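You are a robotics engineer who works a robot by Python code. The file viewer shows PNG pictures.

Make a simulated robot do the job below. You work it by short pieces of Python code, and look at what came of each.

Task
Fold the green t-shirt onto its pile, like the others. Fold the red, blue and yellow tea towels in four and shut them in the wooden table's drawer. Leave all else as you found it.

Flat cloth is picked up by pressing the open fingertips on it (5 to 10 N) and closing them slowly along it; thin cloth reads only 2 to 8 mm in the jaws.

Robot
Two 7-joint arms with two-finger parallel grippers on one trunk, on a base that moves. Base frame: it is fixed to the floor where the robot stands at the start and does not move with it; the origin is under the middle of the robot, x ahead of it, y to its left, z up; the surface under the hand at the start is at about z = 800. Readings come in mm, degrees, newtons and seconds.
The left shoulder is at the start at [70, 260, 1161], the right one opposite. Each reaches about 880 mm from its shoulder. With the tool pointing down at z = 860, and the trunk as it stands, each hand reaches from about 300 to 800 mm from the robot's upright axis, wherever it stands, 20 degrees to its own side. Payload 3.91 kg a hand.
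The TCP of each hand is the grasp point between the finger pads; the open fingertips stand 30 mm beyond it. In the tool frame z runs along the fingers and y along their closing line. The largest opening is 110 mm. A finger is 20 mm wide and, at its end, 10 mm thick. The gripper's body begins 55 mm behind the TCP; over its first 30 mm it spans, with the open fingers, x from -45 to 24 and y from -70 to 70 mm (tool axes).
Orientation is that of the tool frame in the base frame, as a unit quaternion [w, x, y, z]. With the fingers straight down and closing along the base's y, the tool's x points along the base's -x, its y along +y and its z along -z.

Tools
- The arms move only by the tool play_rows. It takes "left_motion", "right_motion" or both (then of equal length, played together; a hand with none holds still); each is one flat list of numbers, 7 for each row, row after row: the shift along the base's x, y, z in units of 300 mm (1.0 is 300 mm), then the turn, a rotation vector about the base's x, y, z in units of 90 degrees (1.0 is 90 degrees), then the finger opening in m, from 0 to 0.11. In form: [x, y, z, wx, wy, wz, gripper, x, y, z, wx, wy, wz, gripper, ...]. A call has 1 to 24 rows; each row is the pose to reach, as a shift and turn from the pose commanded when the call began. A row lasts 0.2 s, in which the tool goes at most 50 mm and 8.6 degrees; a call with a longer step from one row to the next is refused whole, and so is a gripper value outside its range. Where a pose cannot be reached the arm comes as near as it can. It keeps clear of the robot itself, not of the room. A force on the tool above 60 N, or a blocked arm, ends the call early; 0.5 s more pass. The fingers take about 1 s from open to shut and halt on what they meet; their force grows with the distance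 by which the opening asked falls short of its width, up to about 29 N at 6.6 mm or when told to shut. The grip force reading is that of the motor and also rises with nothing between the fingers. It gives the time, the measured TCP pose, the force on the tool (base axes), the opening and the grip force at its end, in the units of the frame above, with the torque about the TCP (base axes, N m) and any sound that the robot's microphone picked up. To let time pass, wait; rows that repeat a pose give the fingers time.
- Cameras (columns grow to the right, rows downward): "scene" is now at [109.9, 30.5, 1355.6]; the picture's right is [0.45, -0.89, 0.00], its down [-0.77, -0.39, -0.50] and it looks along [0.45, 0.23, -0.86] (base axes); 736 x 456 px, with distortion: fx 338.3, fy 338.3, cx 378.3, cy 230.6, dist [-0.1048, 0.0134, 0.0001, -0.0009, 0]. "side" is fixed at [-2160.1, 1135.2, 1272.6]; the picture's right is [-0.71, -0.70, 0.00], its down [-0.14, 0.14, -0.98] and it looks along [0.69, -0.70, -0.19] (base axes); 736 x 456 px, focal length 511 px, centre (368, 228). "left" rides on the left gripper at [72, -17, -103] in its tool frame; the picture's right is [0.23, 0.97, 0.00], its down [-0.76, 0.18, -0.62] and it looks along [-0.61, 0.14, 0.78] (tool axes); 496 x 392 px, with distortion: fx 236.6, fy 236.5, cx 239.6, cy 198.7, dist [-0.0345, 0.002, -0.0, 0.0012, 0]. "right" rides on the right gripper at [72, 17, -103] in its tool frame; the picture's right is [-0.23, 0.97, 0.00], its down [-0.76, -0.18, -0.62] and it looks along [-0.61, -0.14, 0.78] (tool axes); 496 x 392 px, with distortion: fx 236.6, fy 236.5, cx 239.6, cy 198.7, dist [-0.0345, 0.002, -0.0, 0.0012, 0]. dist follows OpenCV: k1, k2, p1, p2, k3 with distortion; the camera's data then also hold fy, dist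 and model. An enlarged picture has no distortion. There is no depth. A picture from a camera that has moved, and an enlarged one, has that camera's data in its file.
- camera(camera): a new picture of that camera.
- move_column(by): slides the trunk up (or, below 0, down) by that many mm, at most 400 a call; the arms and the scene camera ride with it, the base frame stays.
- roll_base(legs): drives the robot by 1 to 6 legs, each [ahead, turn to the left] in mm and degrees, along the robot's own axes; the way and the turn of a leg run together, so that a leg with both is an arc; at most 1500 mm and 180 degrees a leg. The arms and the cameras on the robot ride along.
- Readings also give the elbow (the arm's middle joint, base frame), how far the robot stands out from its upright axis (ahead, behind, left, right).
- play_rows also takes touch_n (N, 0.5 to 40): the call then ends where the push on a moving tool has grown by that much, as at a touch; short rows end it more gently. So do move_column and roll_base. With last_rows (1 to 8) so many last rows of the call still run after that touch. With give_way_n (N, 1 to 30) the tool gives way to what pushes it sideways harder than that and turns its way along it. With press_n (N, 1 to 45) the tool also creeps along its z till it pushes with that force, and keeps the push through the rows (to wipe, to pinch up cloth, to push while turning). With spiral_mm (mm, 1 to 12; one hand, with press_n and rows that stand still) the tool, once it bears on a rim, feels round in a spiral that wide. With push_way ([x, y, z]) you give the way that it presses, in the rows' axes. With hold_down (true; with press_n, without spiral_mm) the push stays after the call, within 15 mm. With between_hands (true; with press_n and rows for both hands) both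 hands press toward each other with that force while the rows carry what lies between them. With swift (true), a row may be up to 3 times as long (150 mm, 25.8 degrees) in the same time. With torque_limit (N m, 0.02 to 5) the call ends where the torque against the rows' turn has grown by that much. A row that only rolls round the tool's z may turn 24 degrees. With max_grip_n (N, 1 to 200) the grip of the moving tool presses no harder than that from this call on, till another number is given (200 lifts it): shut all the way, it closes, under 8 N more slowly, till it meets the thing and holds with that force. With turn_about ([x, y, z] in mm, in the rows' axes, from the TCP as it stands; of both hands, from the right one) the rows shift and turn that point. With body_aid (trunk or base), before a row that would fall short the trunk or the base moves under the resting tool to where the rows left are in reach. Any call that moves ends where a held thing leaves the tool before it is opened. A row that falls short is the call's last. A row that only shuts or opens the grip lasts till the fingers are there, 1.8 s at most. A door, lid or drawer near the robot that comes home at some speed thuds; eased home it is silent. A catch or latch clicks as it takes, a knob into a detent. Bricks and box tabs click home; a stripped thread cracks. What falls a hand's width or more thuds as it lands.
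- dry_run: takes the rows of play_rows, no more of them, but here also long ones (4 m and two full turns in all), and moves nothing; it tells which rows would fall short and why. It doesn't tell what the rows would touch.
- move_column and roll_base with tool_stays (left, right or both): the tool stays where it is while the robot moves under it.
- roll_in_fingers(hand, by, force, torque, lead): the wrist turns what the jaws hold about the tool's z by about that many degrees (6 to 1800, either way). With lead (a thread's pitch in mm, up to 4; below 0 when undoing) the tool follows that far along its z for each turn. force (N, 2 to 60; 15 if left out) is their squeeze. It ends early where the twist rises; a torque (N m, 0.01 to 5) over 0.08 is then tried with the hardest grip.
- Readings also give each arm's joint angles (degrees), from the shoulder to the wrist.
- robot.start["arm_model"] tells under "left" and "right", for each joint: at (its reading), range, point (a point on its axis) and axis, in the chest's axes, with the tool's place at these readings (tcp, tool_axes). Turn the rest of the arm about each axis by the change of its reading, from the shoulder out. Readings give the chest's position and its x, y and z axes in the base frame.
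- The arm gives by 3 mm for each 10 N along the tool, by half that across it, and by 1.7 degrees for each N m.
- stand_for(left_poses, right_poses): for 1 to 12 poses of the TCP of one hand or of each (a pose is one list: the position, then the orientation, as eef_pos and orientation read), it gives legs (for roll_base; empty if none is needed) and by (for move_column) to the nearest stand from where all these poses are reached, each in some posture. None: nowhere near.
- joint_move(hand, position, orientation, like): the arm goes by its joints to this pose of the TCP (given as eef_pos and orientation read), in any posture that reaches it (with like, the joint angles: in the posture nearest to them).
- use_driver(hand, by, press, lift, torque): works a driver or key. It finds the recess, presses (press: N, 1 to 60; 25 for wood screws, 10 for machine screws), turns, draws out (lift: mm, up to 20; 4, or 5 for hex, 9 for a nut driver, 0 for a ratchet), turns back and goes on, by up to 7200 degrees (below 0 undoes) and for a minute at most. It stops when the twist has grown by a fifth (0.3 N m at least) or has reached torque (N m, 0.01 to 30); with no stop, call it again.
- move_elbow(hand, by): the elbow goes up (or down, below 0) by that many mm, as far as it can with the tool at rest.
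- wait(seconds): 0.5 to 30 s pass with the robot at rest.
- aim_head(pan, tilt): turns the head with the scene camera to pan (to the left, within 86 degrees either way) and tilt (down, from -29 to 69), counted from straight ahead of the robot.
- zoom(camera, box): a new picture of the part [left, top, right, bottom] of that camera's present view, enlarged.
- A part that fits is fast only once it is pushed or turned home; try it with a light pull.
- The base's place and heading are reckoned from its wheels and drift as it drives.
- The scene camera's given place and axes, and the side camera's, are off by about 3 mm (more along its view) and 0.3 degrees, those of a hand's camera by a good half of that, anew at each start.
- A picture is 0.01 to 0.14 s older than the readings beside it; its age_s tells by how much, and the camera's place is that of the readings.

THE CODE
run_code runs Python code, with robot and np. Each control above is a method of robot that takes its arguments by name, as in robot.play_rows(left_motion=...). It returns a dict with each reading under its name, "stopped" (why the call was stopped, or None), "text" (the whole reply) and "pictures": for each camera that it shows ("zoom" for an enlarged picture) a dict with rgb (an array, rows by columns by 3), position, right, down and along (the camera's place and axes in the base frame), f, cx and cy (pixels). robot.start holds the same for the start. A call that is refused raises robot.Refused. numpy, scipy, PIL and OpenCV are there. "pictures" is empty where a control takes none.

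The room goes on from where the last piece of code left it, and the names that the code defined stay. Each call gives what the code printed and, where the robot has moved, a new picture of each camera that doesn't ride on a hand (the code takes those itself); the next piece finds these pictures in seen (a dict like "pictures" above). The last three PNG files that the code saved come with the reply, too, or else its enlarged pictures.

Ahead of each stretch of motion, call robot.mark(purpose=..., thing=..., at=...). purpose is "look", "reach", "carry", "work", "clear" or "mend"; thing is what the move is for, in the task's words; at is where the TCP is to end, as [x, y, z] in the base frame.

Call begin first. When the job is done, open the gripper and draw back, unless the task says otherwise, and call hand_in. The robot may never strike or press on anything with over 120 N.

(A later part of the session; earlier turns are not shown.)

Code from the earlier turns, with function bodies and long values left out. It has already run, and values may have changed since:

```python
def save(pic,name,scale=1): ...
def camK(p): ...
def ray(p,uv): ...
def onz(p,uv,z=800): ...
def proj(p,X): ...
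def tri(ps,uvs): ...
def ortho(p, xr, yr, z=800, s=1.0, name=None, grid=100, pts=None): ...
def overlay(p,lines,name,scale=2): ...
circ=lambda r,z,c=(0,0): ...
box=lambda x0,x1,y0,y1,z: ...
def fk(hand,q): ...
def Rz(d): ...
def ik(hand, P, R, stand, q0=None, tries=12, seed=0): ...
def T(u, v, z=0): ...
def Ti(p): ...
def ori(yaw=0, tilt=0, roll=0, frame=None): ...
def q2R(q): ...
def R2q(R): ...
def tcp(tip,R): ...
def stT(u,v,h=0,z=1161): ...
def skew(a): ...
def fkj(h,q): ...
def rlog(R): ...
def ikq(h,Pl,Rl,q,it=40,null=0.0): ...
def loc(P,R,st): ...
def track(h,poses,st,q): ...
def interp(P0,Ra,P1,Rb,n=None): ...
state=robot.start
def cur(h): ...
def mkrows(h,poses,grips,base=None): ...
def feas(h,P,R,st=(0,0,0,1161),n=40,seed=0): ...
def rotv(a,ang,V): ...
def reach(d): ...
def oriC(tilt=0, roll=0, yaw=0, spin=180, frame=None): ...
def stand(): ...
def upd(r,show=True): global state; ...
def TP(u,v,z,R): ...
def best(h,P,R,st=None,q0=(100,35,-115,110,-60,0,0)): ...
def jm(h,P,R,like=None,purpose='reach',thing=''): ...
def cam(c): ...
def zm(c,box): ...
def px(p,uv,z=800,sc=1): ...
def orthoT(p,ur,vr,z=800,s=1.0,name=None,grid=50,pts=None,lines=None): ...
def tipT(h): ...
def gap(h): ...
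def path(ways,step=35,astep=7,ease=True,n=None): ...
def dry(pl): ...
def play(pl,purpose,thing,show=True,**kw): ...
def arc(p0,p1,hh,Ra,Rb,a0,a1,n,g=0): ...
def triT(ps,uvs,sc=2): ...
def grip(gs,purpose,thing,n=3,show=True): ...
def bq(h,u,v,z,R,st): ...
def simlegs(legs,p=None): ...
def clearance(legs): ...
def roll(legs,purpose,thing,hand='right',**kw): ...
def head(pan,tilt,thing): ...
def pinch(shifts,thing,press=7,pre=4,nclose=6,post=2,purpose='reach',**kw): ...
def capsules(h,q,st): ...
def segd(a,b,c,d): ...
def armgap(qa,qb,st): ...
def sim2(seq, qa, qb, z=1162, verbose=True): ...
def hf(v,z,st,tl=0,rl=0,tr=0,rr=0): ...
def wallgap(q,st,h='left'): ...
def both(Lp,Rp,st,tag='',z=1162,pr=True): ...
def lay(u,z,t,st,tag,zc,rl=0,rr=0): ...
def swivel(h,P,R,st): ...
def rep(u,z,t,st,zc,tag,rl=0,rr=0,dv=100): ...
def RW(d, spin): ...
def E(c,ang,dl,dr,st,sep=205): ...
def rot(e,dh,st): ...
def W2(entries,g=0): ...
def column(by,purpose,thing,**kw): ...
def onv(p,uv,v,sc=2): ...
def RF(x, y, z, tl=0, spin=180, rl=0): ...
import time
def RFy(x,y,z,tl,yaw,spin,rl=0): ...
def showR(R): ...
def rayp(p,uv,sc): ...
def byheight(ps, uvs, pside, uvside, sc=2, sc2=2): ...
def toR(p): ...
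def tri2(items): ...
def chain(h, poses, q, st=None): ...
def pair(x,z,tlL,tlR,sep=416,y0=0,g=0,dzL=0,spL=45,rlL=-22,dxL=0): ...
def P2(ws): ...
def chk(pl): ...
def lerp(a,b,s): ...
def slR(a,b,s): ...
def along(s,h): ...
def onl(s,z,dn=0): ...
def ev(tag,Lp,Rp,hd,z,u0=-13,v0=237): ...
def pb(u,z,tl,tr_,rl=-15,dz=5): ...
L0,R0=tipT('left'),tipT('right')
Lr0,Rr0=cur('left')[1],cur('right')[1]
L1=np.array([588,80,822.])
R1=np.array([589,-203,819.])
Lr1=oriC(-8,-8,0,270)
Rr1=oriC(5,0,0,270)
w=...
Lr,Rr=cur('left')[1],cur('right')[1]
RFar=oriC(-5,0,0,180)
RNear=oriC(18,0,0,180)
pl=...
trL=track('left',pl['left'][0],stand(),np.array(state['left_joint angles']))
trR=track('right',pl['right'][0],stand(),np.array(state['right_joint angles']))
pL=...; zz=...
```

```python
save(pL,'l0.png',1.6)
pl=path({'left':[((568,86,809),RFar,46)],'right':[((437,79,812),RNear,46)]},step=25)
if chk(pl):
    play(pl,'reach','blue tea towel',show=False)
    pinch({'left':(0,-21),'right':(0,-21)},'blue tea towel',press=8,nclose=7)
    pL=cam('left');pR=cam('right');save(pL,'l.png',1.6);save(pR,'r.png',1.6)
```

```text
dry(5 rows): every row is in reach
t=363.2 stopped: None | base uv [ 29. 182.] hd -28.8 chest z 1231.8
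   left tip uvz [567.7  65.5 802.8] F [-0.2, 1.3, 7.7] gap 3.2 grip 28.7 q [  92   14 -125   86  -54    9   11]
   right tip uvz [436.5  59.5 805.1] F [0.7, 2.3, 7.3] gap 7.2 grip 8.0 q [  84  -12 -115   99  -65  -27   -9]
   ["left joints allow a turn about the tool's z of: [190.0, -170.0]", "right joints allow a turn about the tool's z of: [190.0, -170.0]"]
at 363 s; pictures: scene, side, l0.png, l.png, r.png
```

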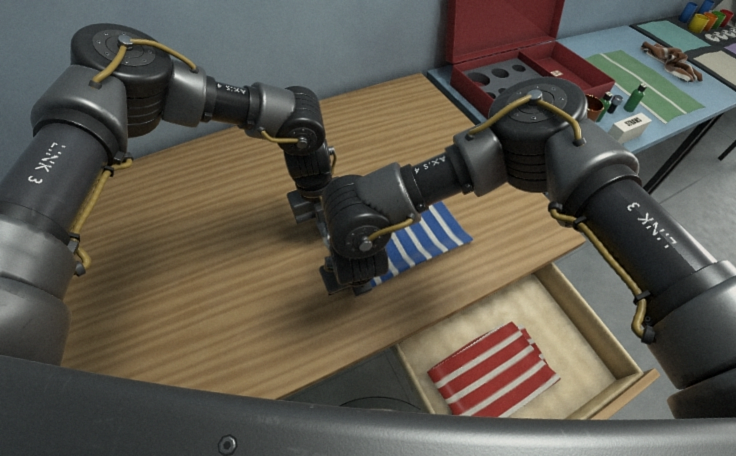

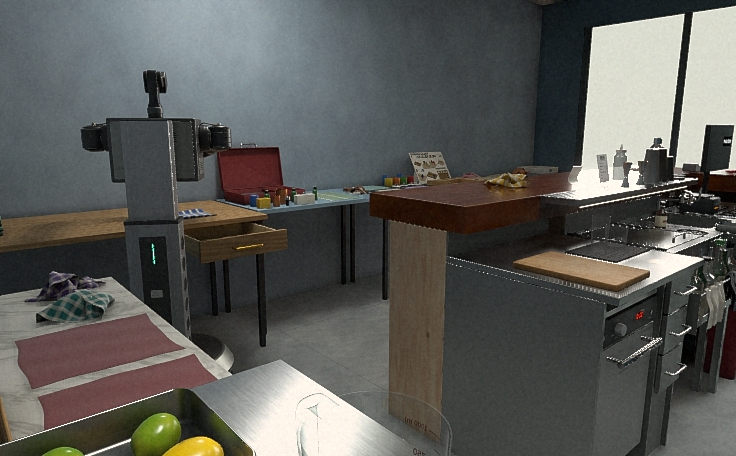

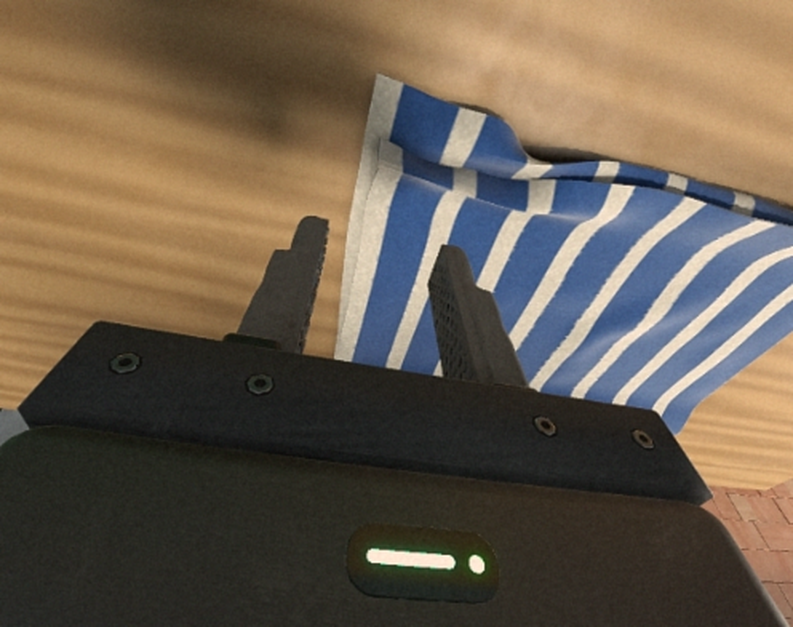

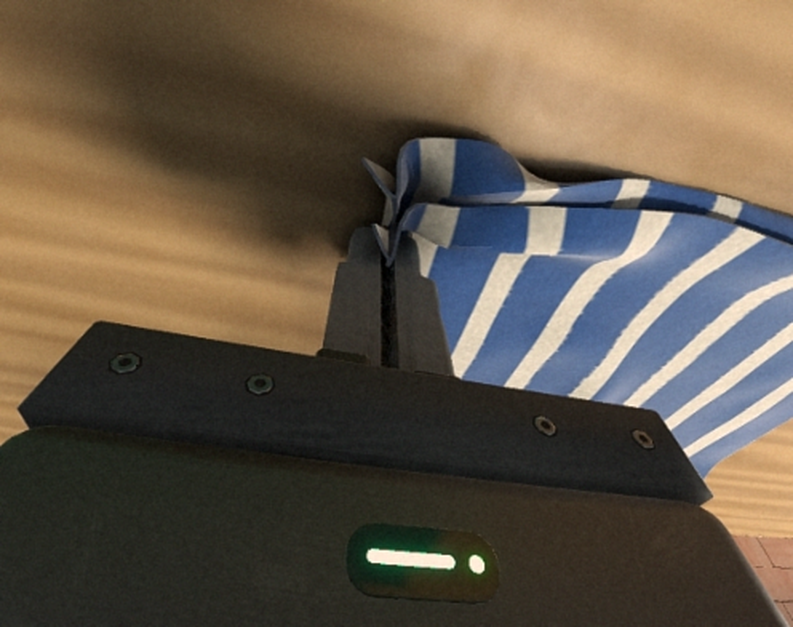

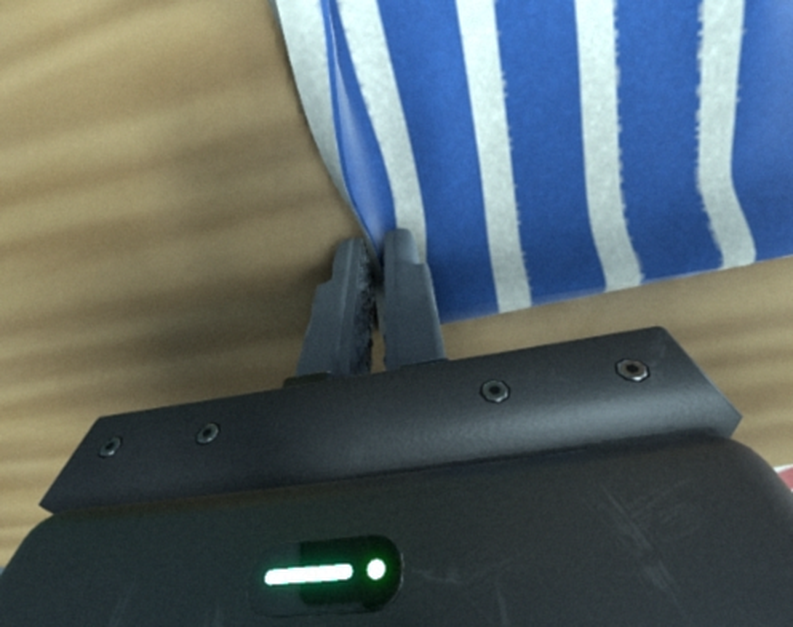

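```python
pl=path({'left':[((568,58,826),RFar,0),((568,10,880),oriC(-5,-2,0,180),0),((568,-52,920),oriC(-5,-5,0,180),0)],
         'right':[((436,53,828),RNear,0),((436,6,880),RNear,0),((436,-56,920),RNear,0)]},step=24)
if chk(pl):
    play(pl,'work','blue tea towel')
    pL=cam('left');pR=cam('right');save(pL,'l.png',1.6);save(pR,'r.png',1.6)
    zz=zm('scene',(270,140,500,320));save(zz,'s.png',1.6)
```

```text
dry(10 rows): every row is in reach
t=365.6 stopped: None | base uv [ 29. 182.] hd -28.8 chest z 1235.1
   left tip uvz [568.3 -53.2 917. ] F [-0.9, -0.6, -0.2] gap 3.2 grip 28.9 q [ 101    3 -119   73  -59   22   12]
   right tip uvz [435.9 -58.  917.1] F [1.0, 0.5, 0.1] gap 6.4 grip 6.3 q [  97    7 -107  114  -68  -17  -13]
   ["left joints allow a turn about the tool's z of: [200.0, -170.0]", "right joints allow a turn about the tool's z of: [180.0, -160.0]"]
at 366 s; pictures: scene, side, l.png, r.png, s.png
```

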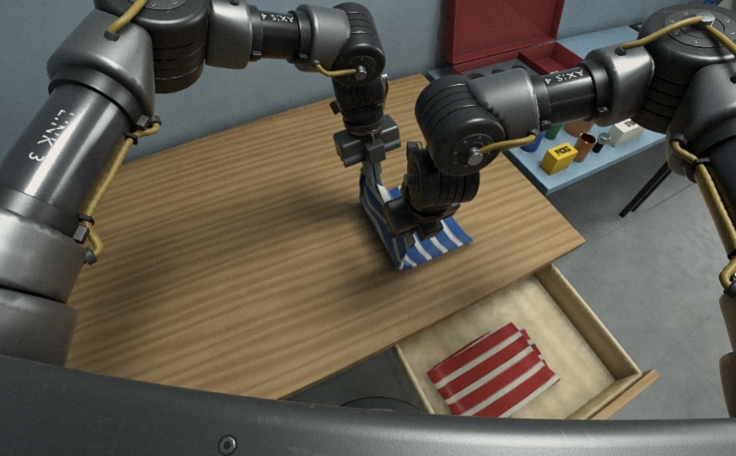

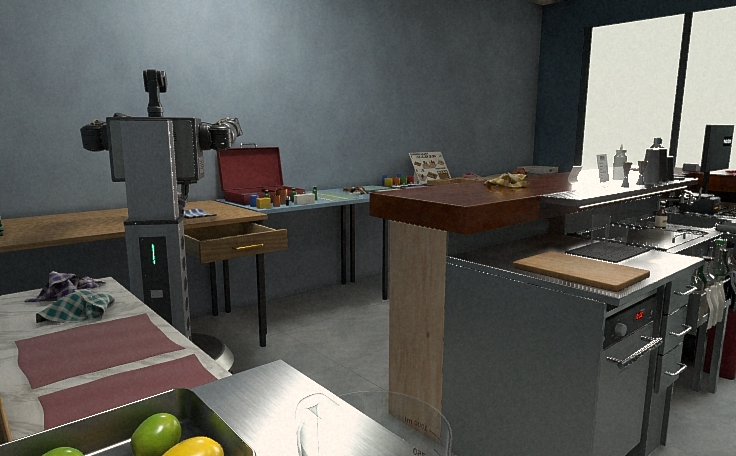

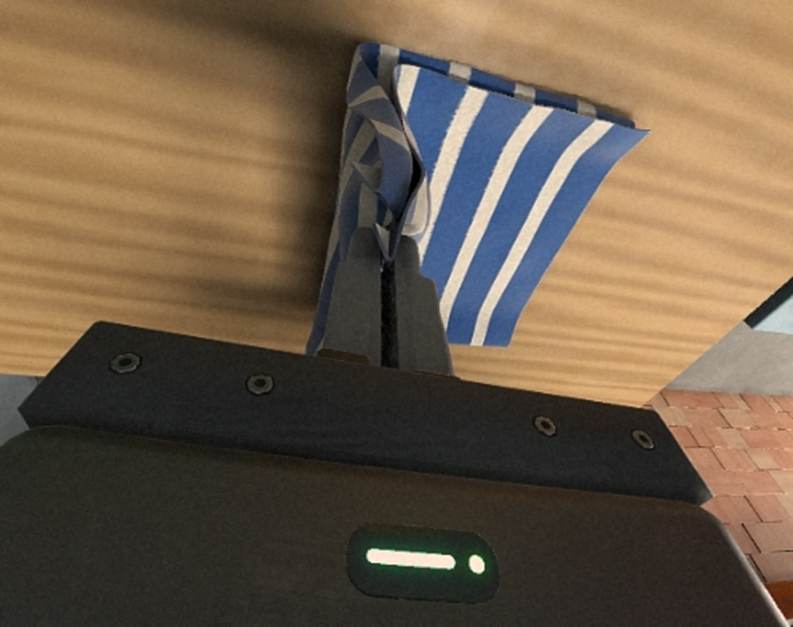

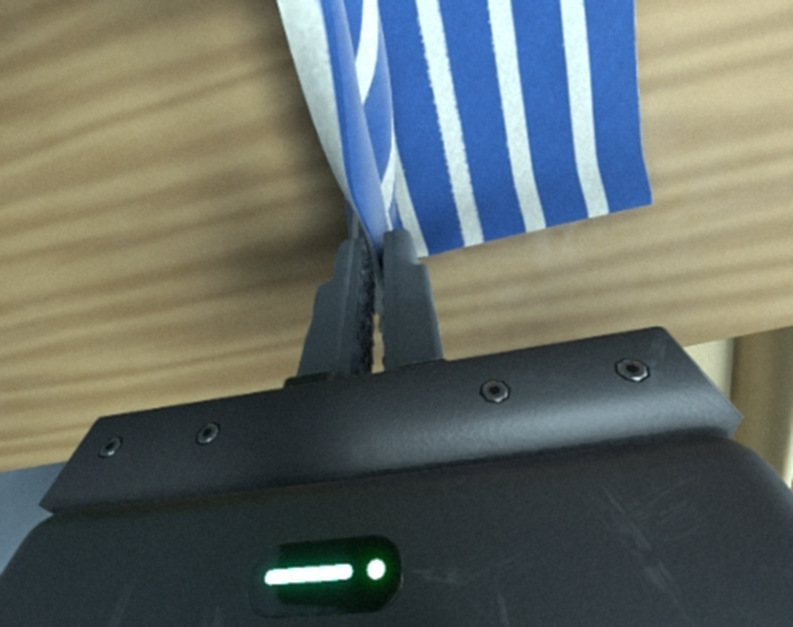

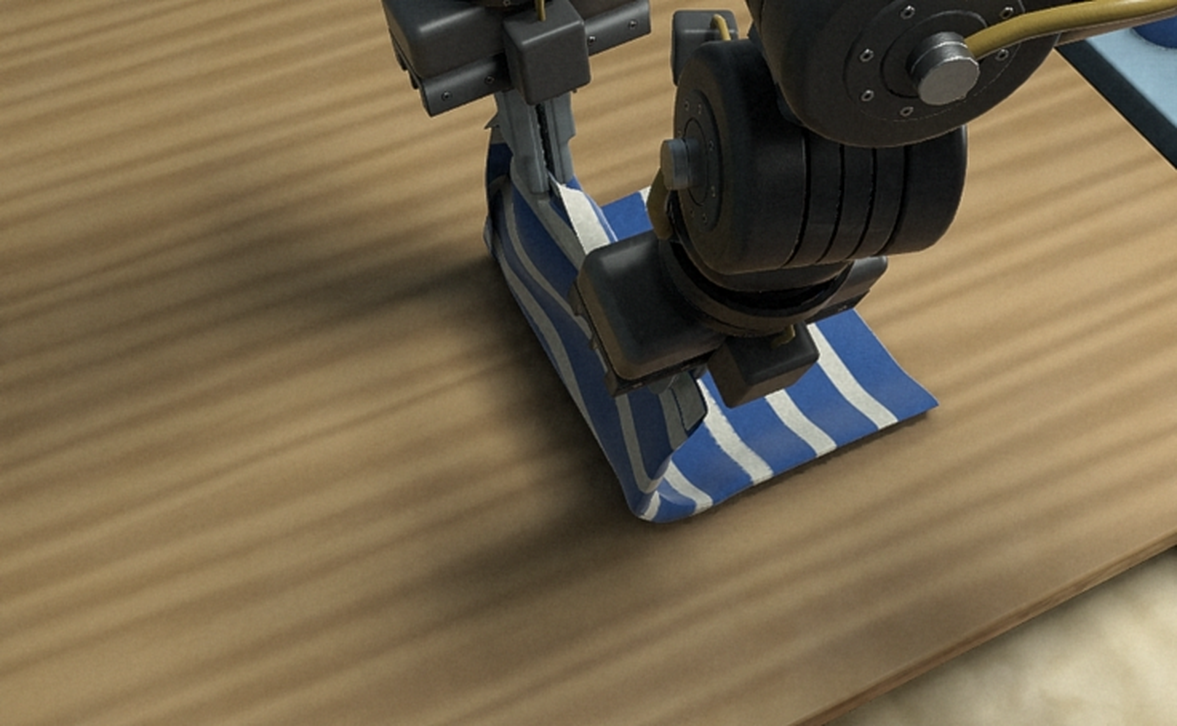

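```python
for rl in (-10,-16,-22):
    pl=path({'left':[((569,-120,885),oriC(-5,rl*.7,0,180),0),((570,-170,826),oriC(-5,rl,0,180),0)],
         'right':[((437,-123,885),oriC(18,5,0,180),0),((438,-173,828),oriC(18,10,0,180),0)]},step=24)
    if chk(pl): play(pl,'work','blue tea towel');break
pL=cam('left');pR=cam('right');save(pL,'l.png',1.6)
zz=zm('scene',(320,150,500,300));save(zz,'s.png',1.6)
orthoT(zz,(350,680),(-280,20),z=810,s=2.6,name='o.png')
```

```text
dry(9 rows): every row is in reach
t=367.9 stopped: None | base uv [ 29. 182.] hd -28.8 chest z 1237.6
   left tip uvz [ 569.4 -169.6  826.2] F [-0.5, -0.7, 0.0] gap 2.8 grip 28.9 q [  84  -20 -136   26  -48   40    5]
   right tip uvz [ 438.8 -172.5  827.5] F [0.3, 0.5, 0.3] gap 6.4 grip 5.7 q [  84   28 -110  103  -48  -15  -48]
   ["left joints allow a turn about the tool's z of: [190.0, -170.0]", "right joints allow a turn about the tool's z of: [230.0, -130.0]"]
at 368 s; pictures: scene, side, l.png, s.png, o.png
```

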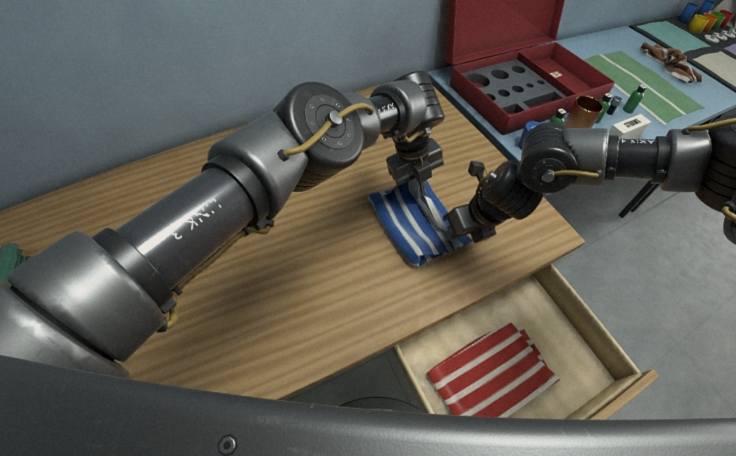

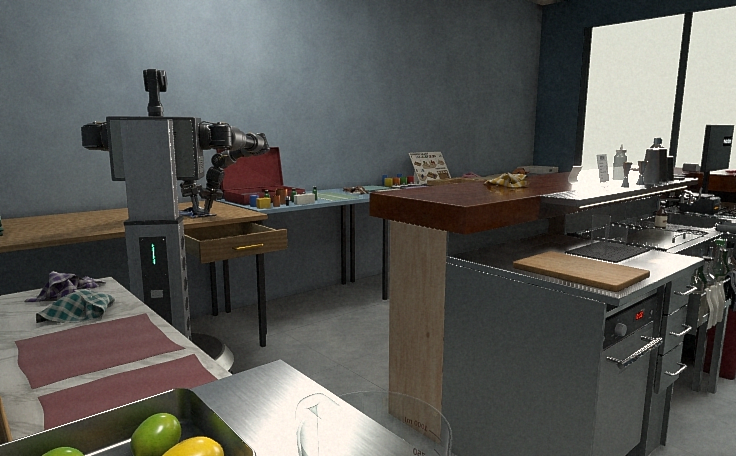

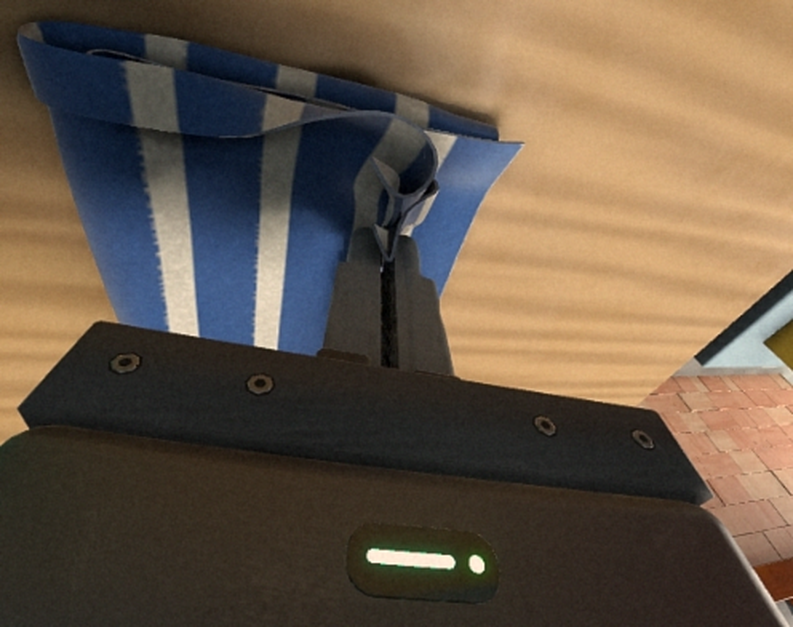

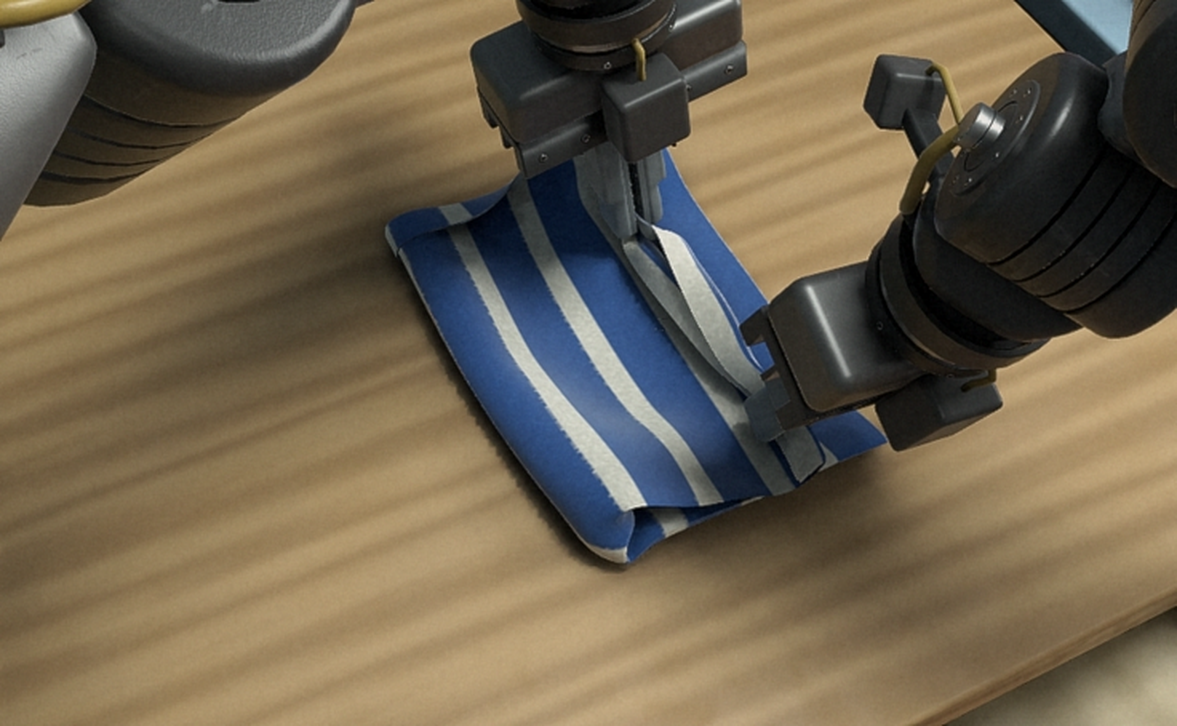

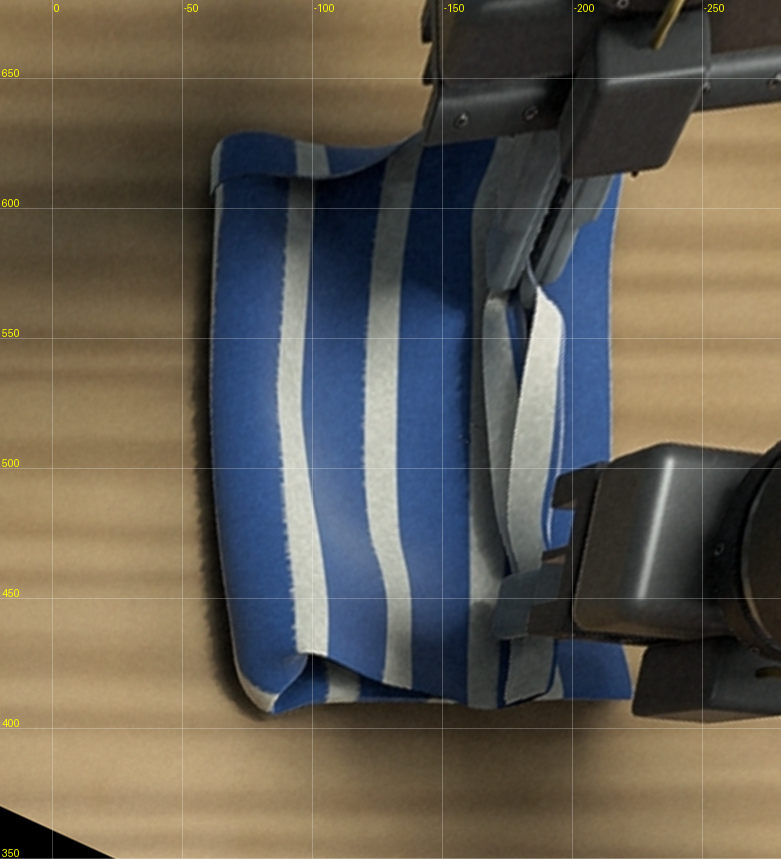

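```python
pl=path({'left':[((570,-174,817),oriC(-3,-14,0,180),0),((570,-178,818),oriC(-2,-16,0,180),26),((570,-200,822),oriC(0,-22,0,180),28),((566,-222,848),oriC(3,-27,0,180),32),((560,-150,915),oriC(3,-15,0,180),40)],
         'right':[((438,-177,819),oriC(18,10,0,180),0),((438,-181,820),oriC(18,10,0,180),26),((438,-204,824),oriC(18,8,0,180),28),((430,-232,850),oriC(18,5,0,180),32),((360,-270,925),oriC(15,0,0,170),40)]},step=24)
if chk(pl): play(pl,'clear','blue tea towel')
pL=cam('left');pR=cam('right');save(pL,'l.png',1.6)
zz=zm('scene',(340,160,500,290));save(zz,'s.png',1.8)
orthoT(zz,(350,680),(-280,20),z=810,s=2.6,name='o.png')
```

```text
dry(11 rows): every row is in reach
t=370.5 stopped: None | base uv [ 29. 182.] hd -28.8 chest z 1235.9
   left tip uvz [ 560.6 -150.4  914.1] F [-0.3, -0.8, -0.1] gap 40.0 grip 0.1 q [  96   -4 -113   66  -56    9   13]
   right tip uvz [ 359.7 -270.3  925.2] F [0.2, 0.2, 0.4] gap 39.6 grip 0.1 q [ 100   42 -111  118  -63  -10  -35]
   ["left joints allow a turn about the tool's z of: [210.0, -180.0]", "right joints allow a turn about the tool's z of: [210.0, -140.0]"]
at 370 s; pictures: scene, side, l.png, s.png, o.png
```

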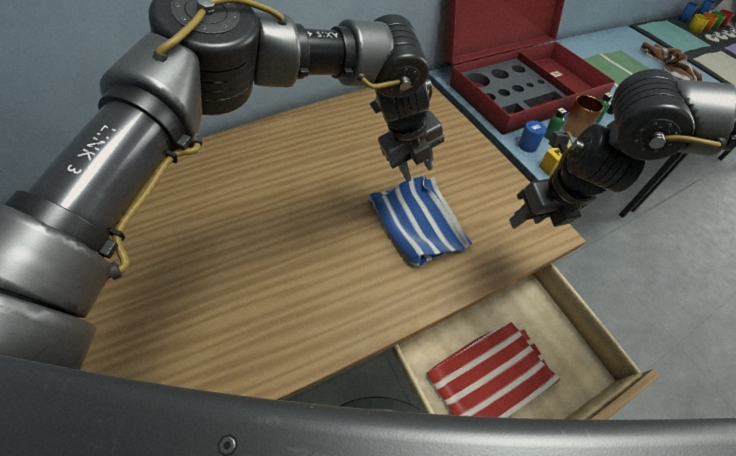

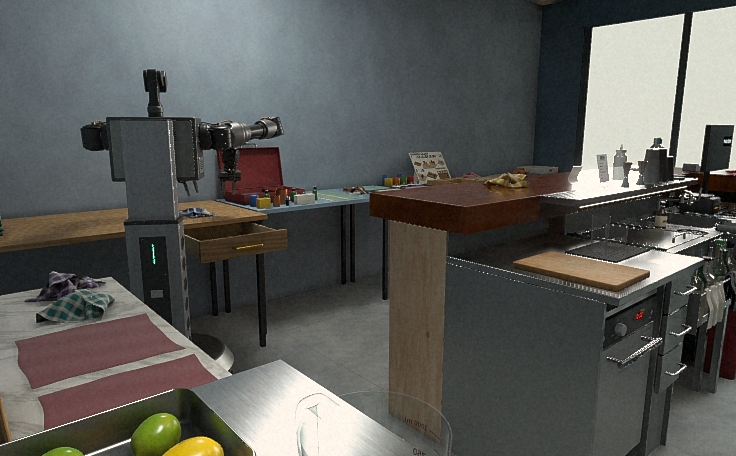

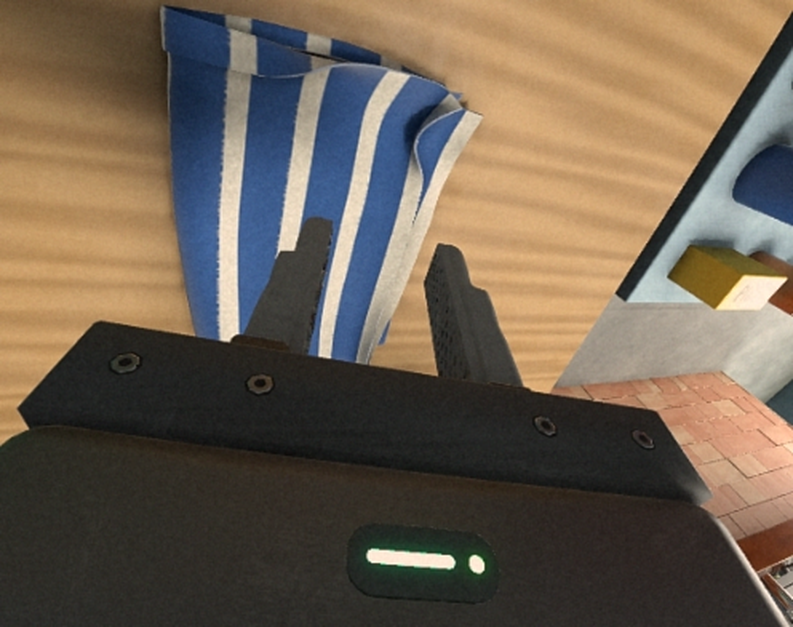

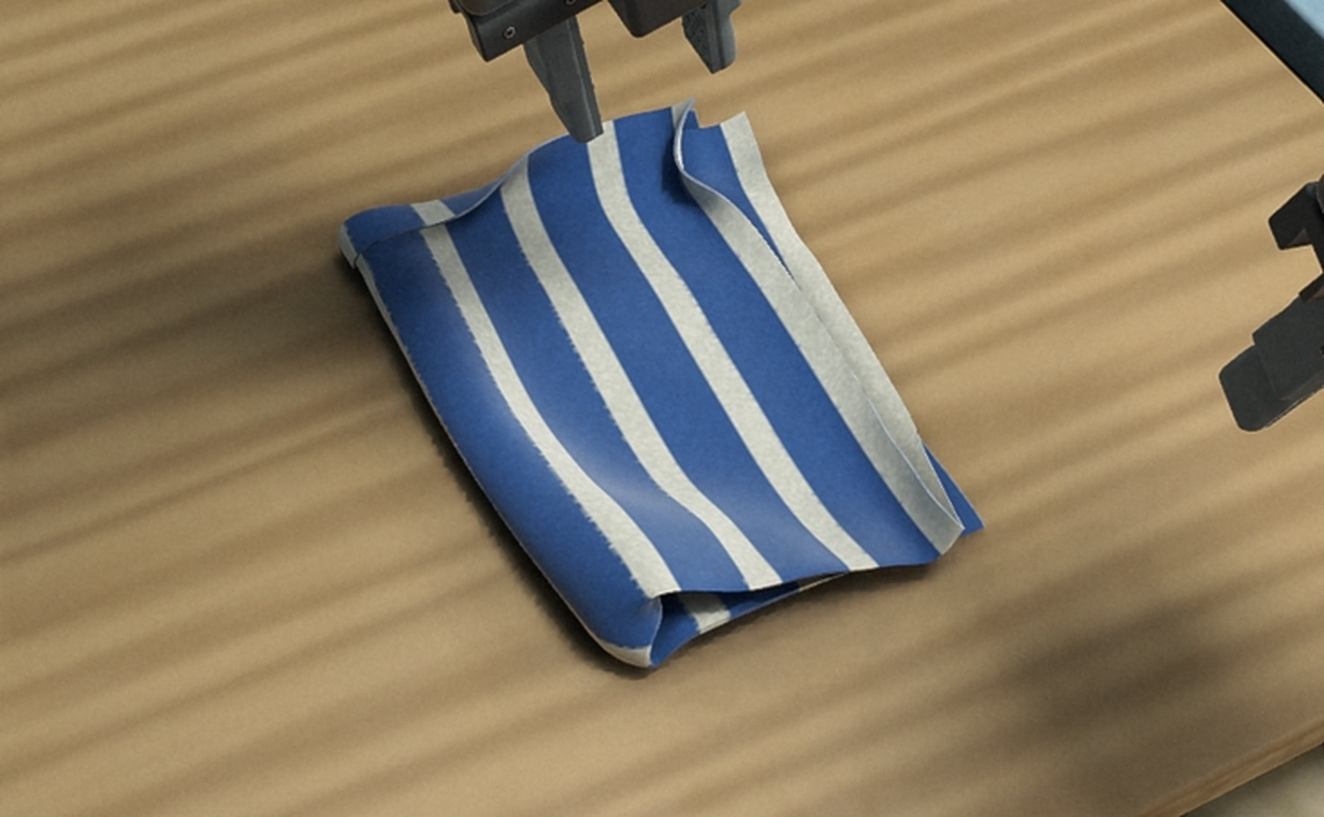

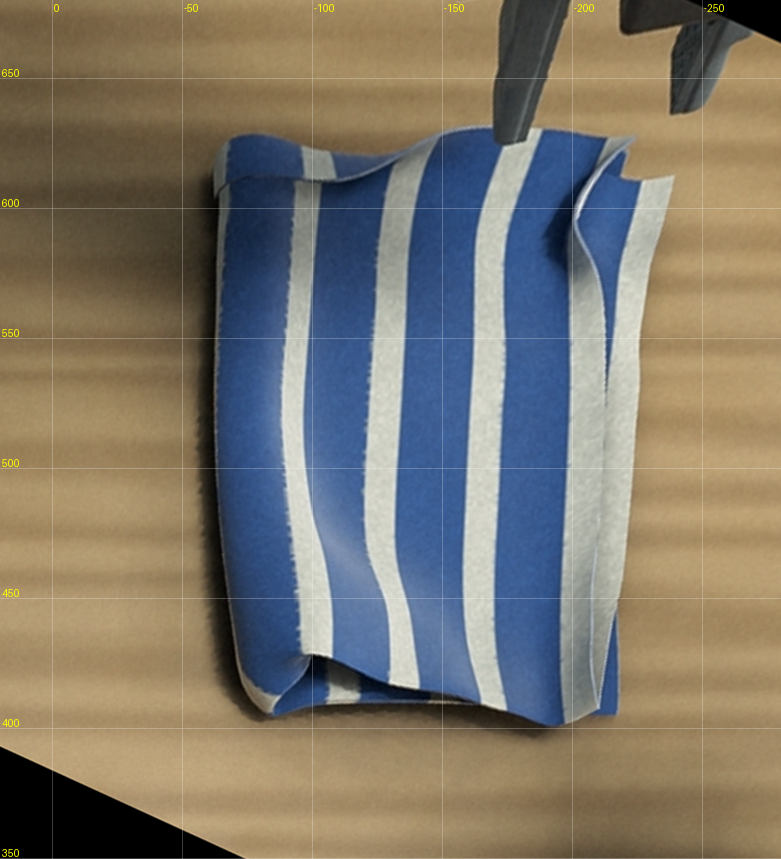

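```python
s_=stand()
for tag,p,R in [('pinch',(512,-80,802),oriC(0,-7,0,180)),('lift',(470,-130,975),oriC(0,0,0,200)),('in',(250,-173,840),oriC(0,0,2,270)),('end',(100,-173,705),oriC(0,0,2,270)),('inB',(65,-173,840),oriC(0,0,2,90)),('endB',(218,-173,705),oriC(15,0,2,90))]:
    print(tag,bq('right',*p,R,s_))
pS=cam('scene');orthoT(pS,(-50,330),(-450,80),z=690,s=2,name='o.png')
print(px(pS,[(397,346),(550,263),(641,374)],755))
```

```text
pinch (np.float64(0.1), [84, -12, -115, 60, -71, 2, -45])
lift (np.float64(0.0), [109, 5, -115, 90, -66, 19, -54])
in (np.float64(0.0), [91, 28, -118, 131, -68, -17, -112])
end (np.float64(0.0), [56, 44, -114, 130, -65, -48, -131])
inB (np.float64(62.4), [92, 43, -144, 141, -47, -26, 51])
endB (np.float64(0.0), [52, 45, -101, 122, -51, -52, 28])
[[ 288.8   22.   755. ]
 [ 305.7 -387.2  755. ]
 [  16.5 -397.6  755. ]]
at 370 s; pictures: o.png
```

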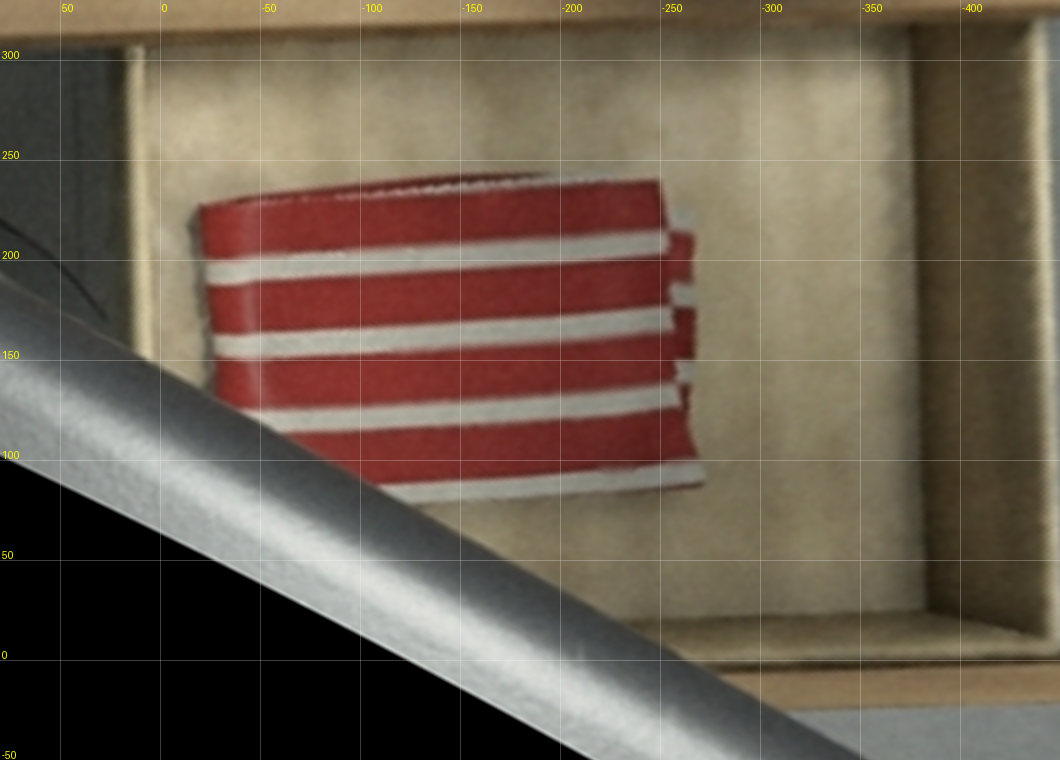

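```python
Rn=oriC(0,-6,0,180);pl_,RL_=RF(470,300,1020,10,180,0)
pl=path({'left':[((555,-40,955),oriC(3,-8,-8,180),40),(lerp((555,-40,955),pl_,.7),slR(oriC(3,-8,-8,180),RL_,.7),40),(pl_,RL_,40)],
         'right':[((410,-215,915),oriC(10,-2,0,175),48),((506,-84,865),Rn,56),((514,-80,822),Rn,56)]},step=34)
trL=track('left',pl['left'][0],stand(),np.array(state['left_joint angles']));trR=track('right',pl['right'][0],stand(),np.array(state['right_joint angles']))
print([armgap(a_[1],b_[1],stand()) for a_,b_ in zip(trL,trR)])
if chk(pl):
    play(pl,'reach','blue tea towel',show=False)
    pinch({'right':(0,-8)},'blue tea towel',press=8,pre=6,nclose=7)
    pR=cam('right');save(pR,'r.png',1.8)
    zz=zm('scene',(340,160,500,290));save(zz,'s.png',1.5)
```

```text
[128, 119, 109, 103, 99, 95, 88, 80, 74, 78, 94, 119, 141, 150]
dry(14 rows): every row is in reach
t=376.9 stopped: None | base uv [ 29. 182.] hd -28.8 chest z 1234.3
   left tip uvz [ 584.6  219.4 1020.6] F [0.0, -0.7, -0.3] gap 40.0 grip 0.1 q [ 122   43 -120  127  -69    5  -10]
   right tip uvz [514.1 -86.1 804.4] F [-0.9, 2.5, 9.5] gap 6.8 grip 22.6 q [  87  -10 -119   63  -67    5  -43]
   ["right joints allow a turn about the tool's z of: [220.0, -140.0]"]
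at 377 s; pictures: scene, side, r.png, s.png
```

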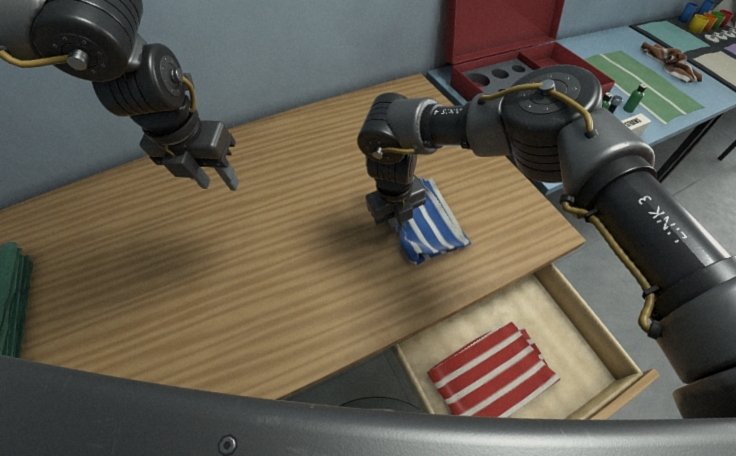

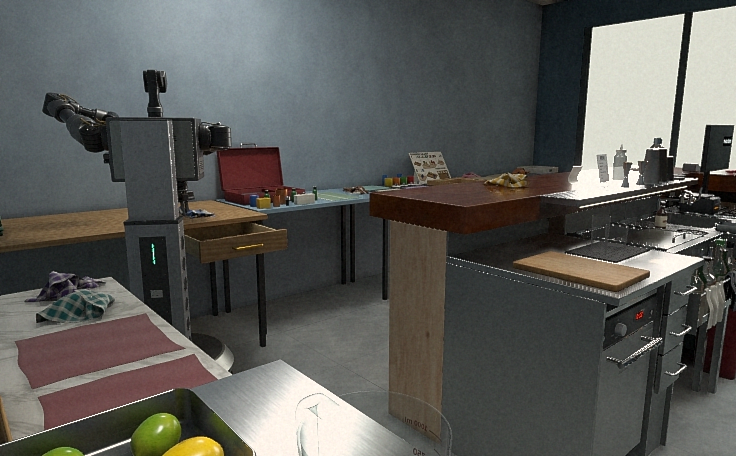

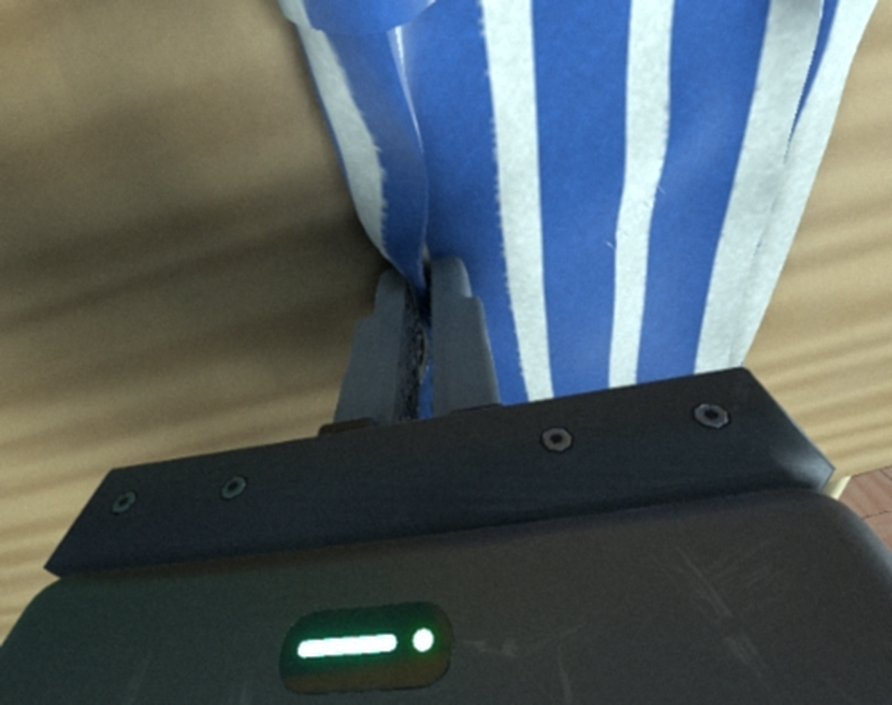

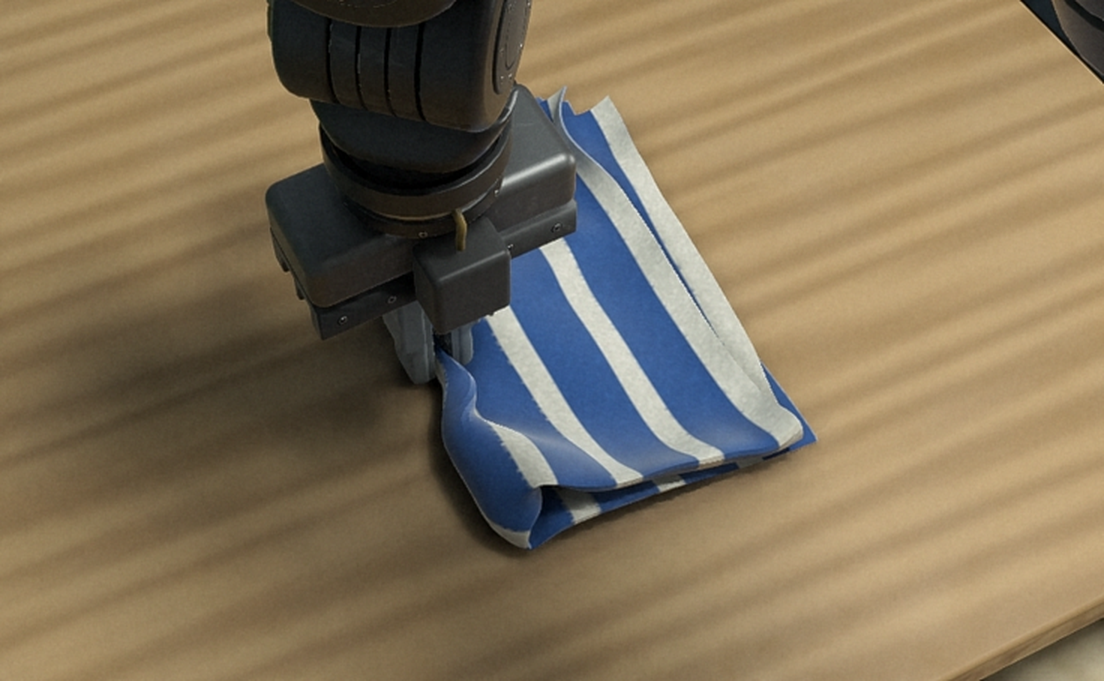

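```python
pl=path({'right':[((512,-100,850),oriC(0,-4,0,180),0),((495,-150,965),oriC(0,0,0,188),0),((370,-172,1000),oriC(0,0,0,232),0),((232,-173,950),oriC(0,0,2,270),0)]},step=30)
if chk(pl):
    play(pl,'carry','blue tea towel')
    time.sleep(1)
    pR=cam('right');save(pR,'r.png',1.8)
    zz=zm('scene',(400,200,660,420));save(zz,'s.png',1.6)
    z2=zm('side',(170,160,290,270));save(z2,'z2.png',1.6)
```

```text
dry(20 rows): every row is in reach
t=381.6 stopped: None | base uv [ 29. 182.] hd -28.8 chest z 1233.9
   left tip uvz [ 585.5  218.4 1020.3] F [-0.5, -0.8, -0.4] gap 40.0 grip 0.1 q [ 122   43 -120  127  -69    5  -10]
   right tip uvz [ 231.8 -174.9  946.1] F [0.0, 0.3, -0.3] gap 3.2 grip 28.5 q [ 110   30 -117  143  -66   -2 -102]
   ["right joints allow a turn about the tool's z of: [270.0, -70.0]"]
at 383 s; pictures: scene, side, r.png, s.png, z2.png
```

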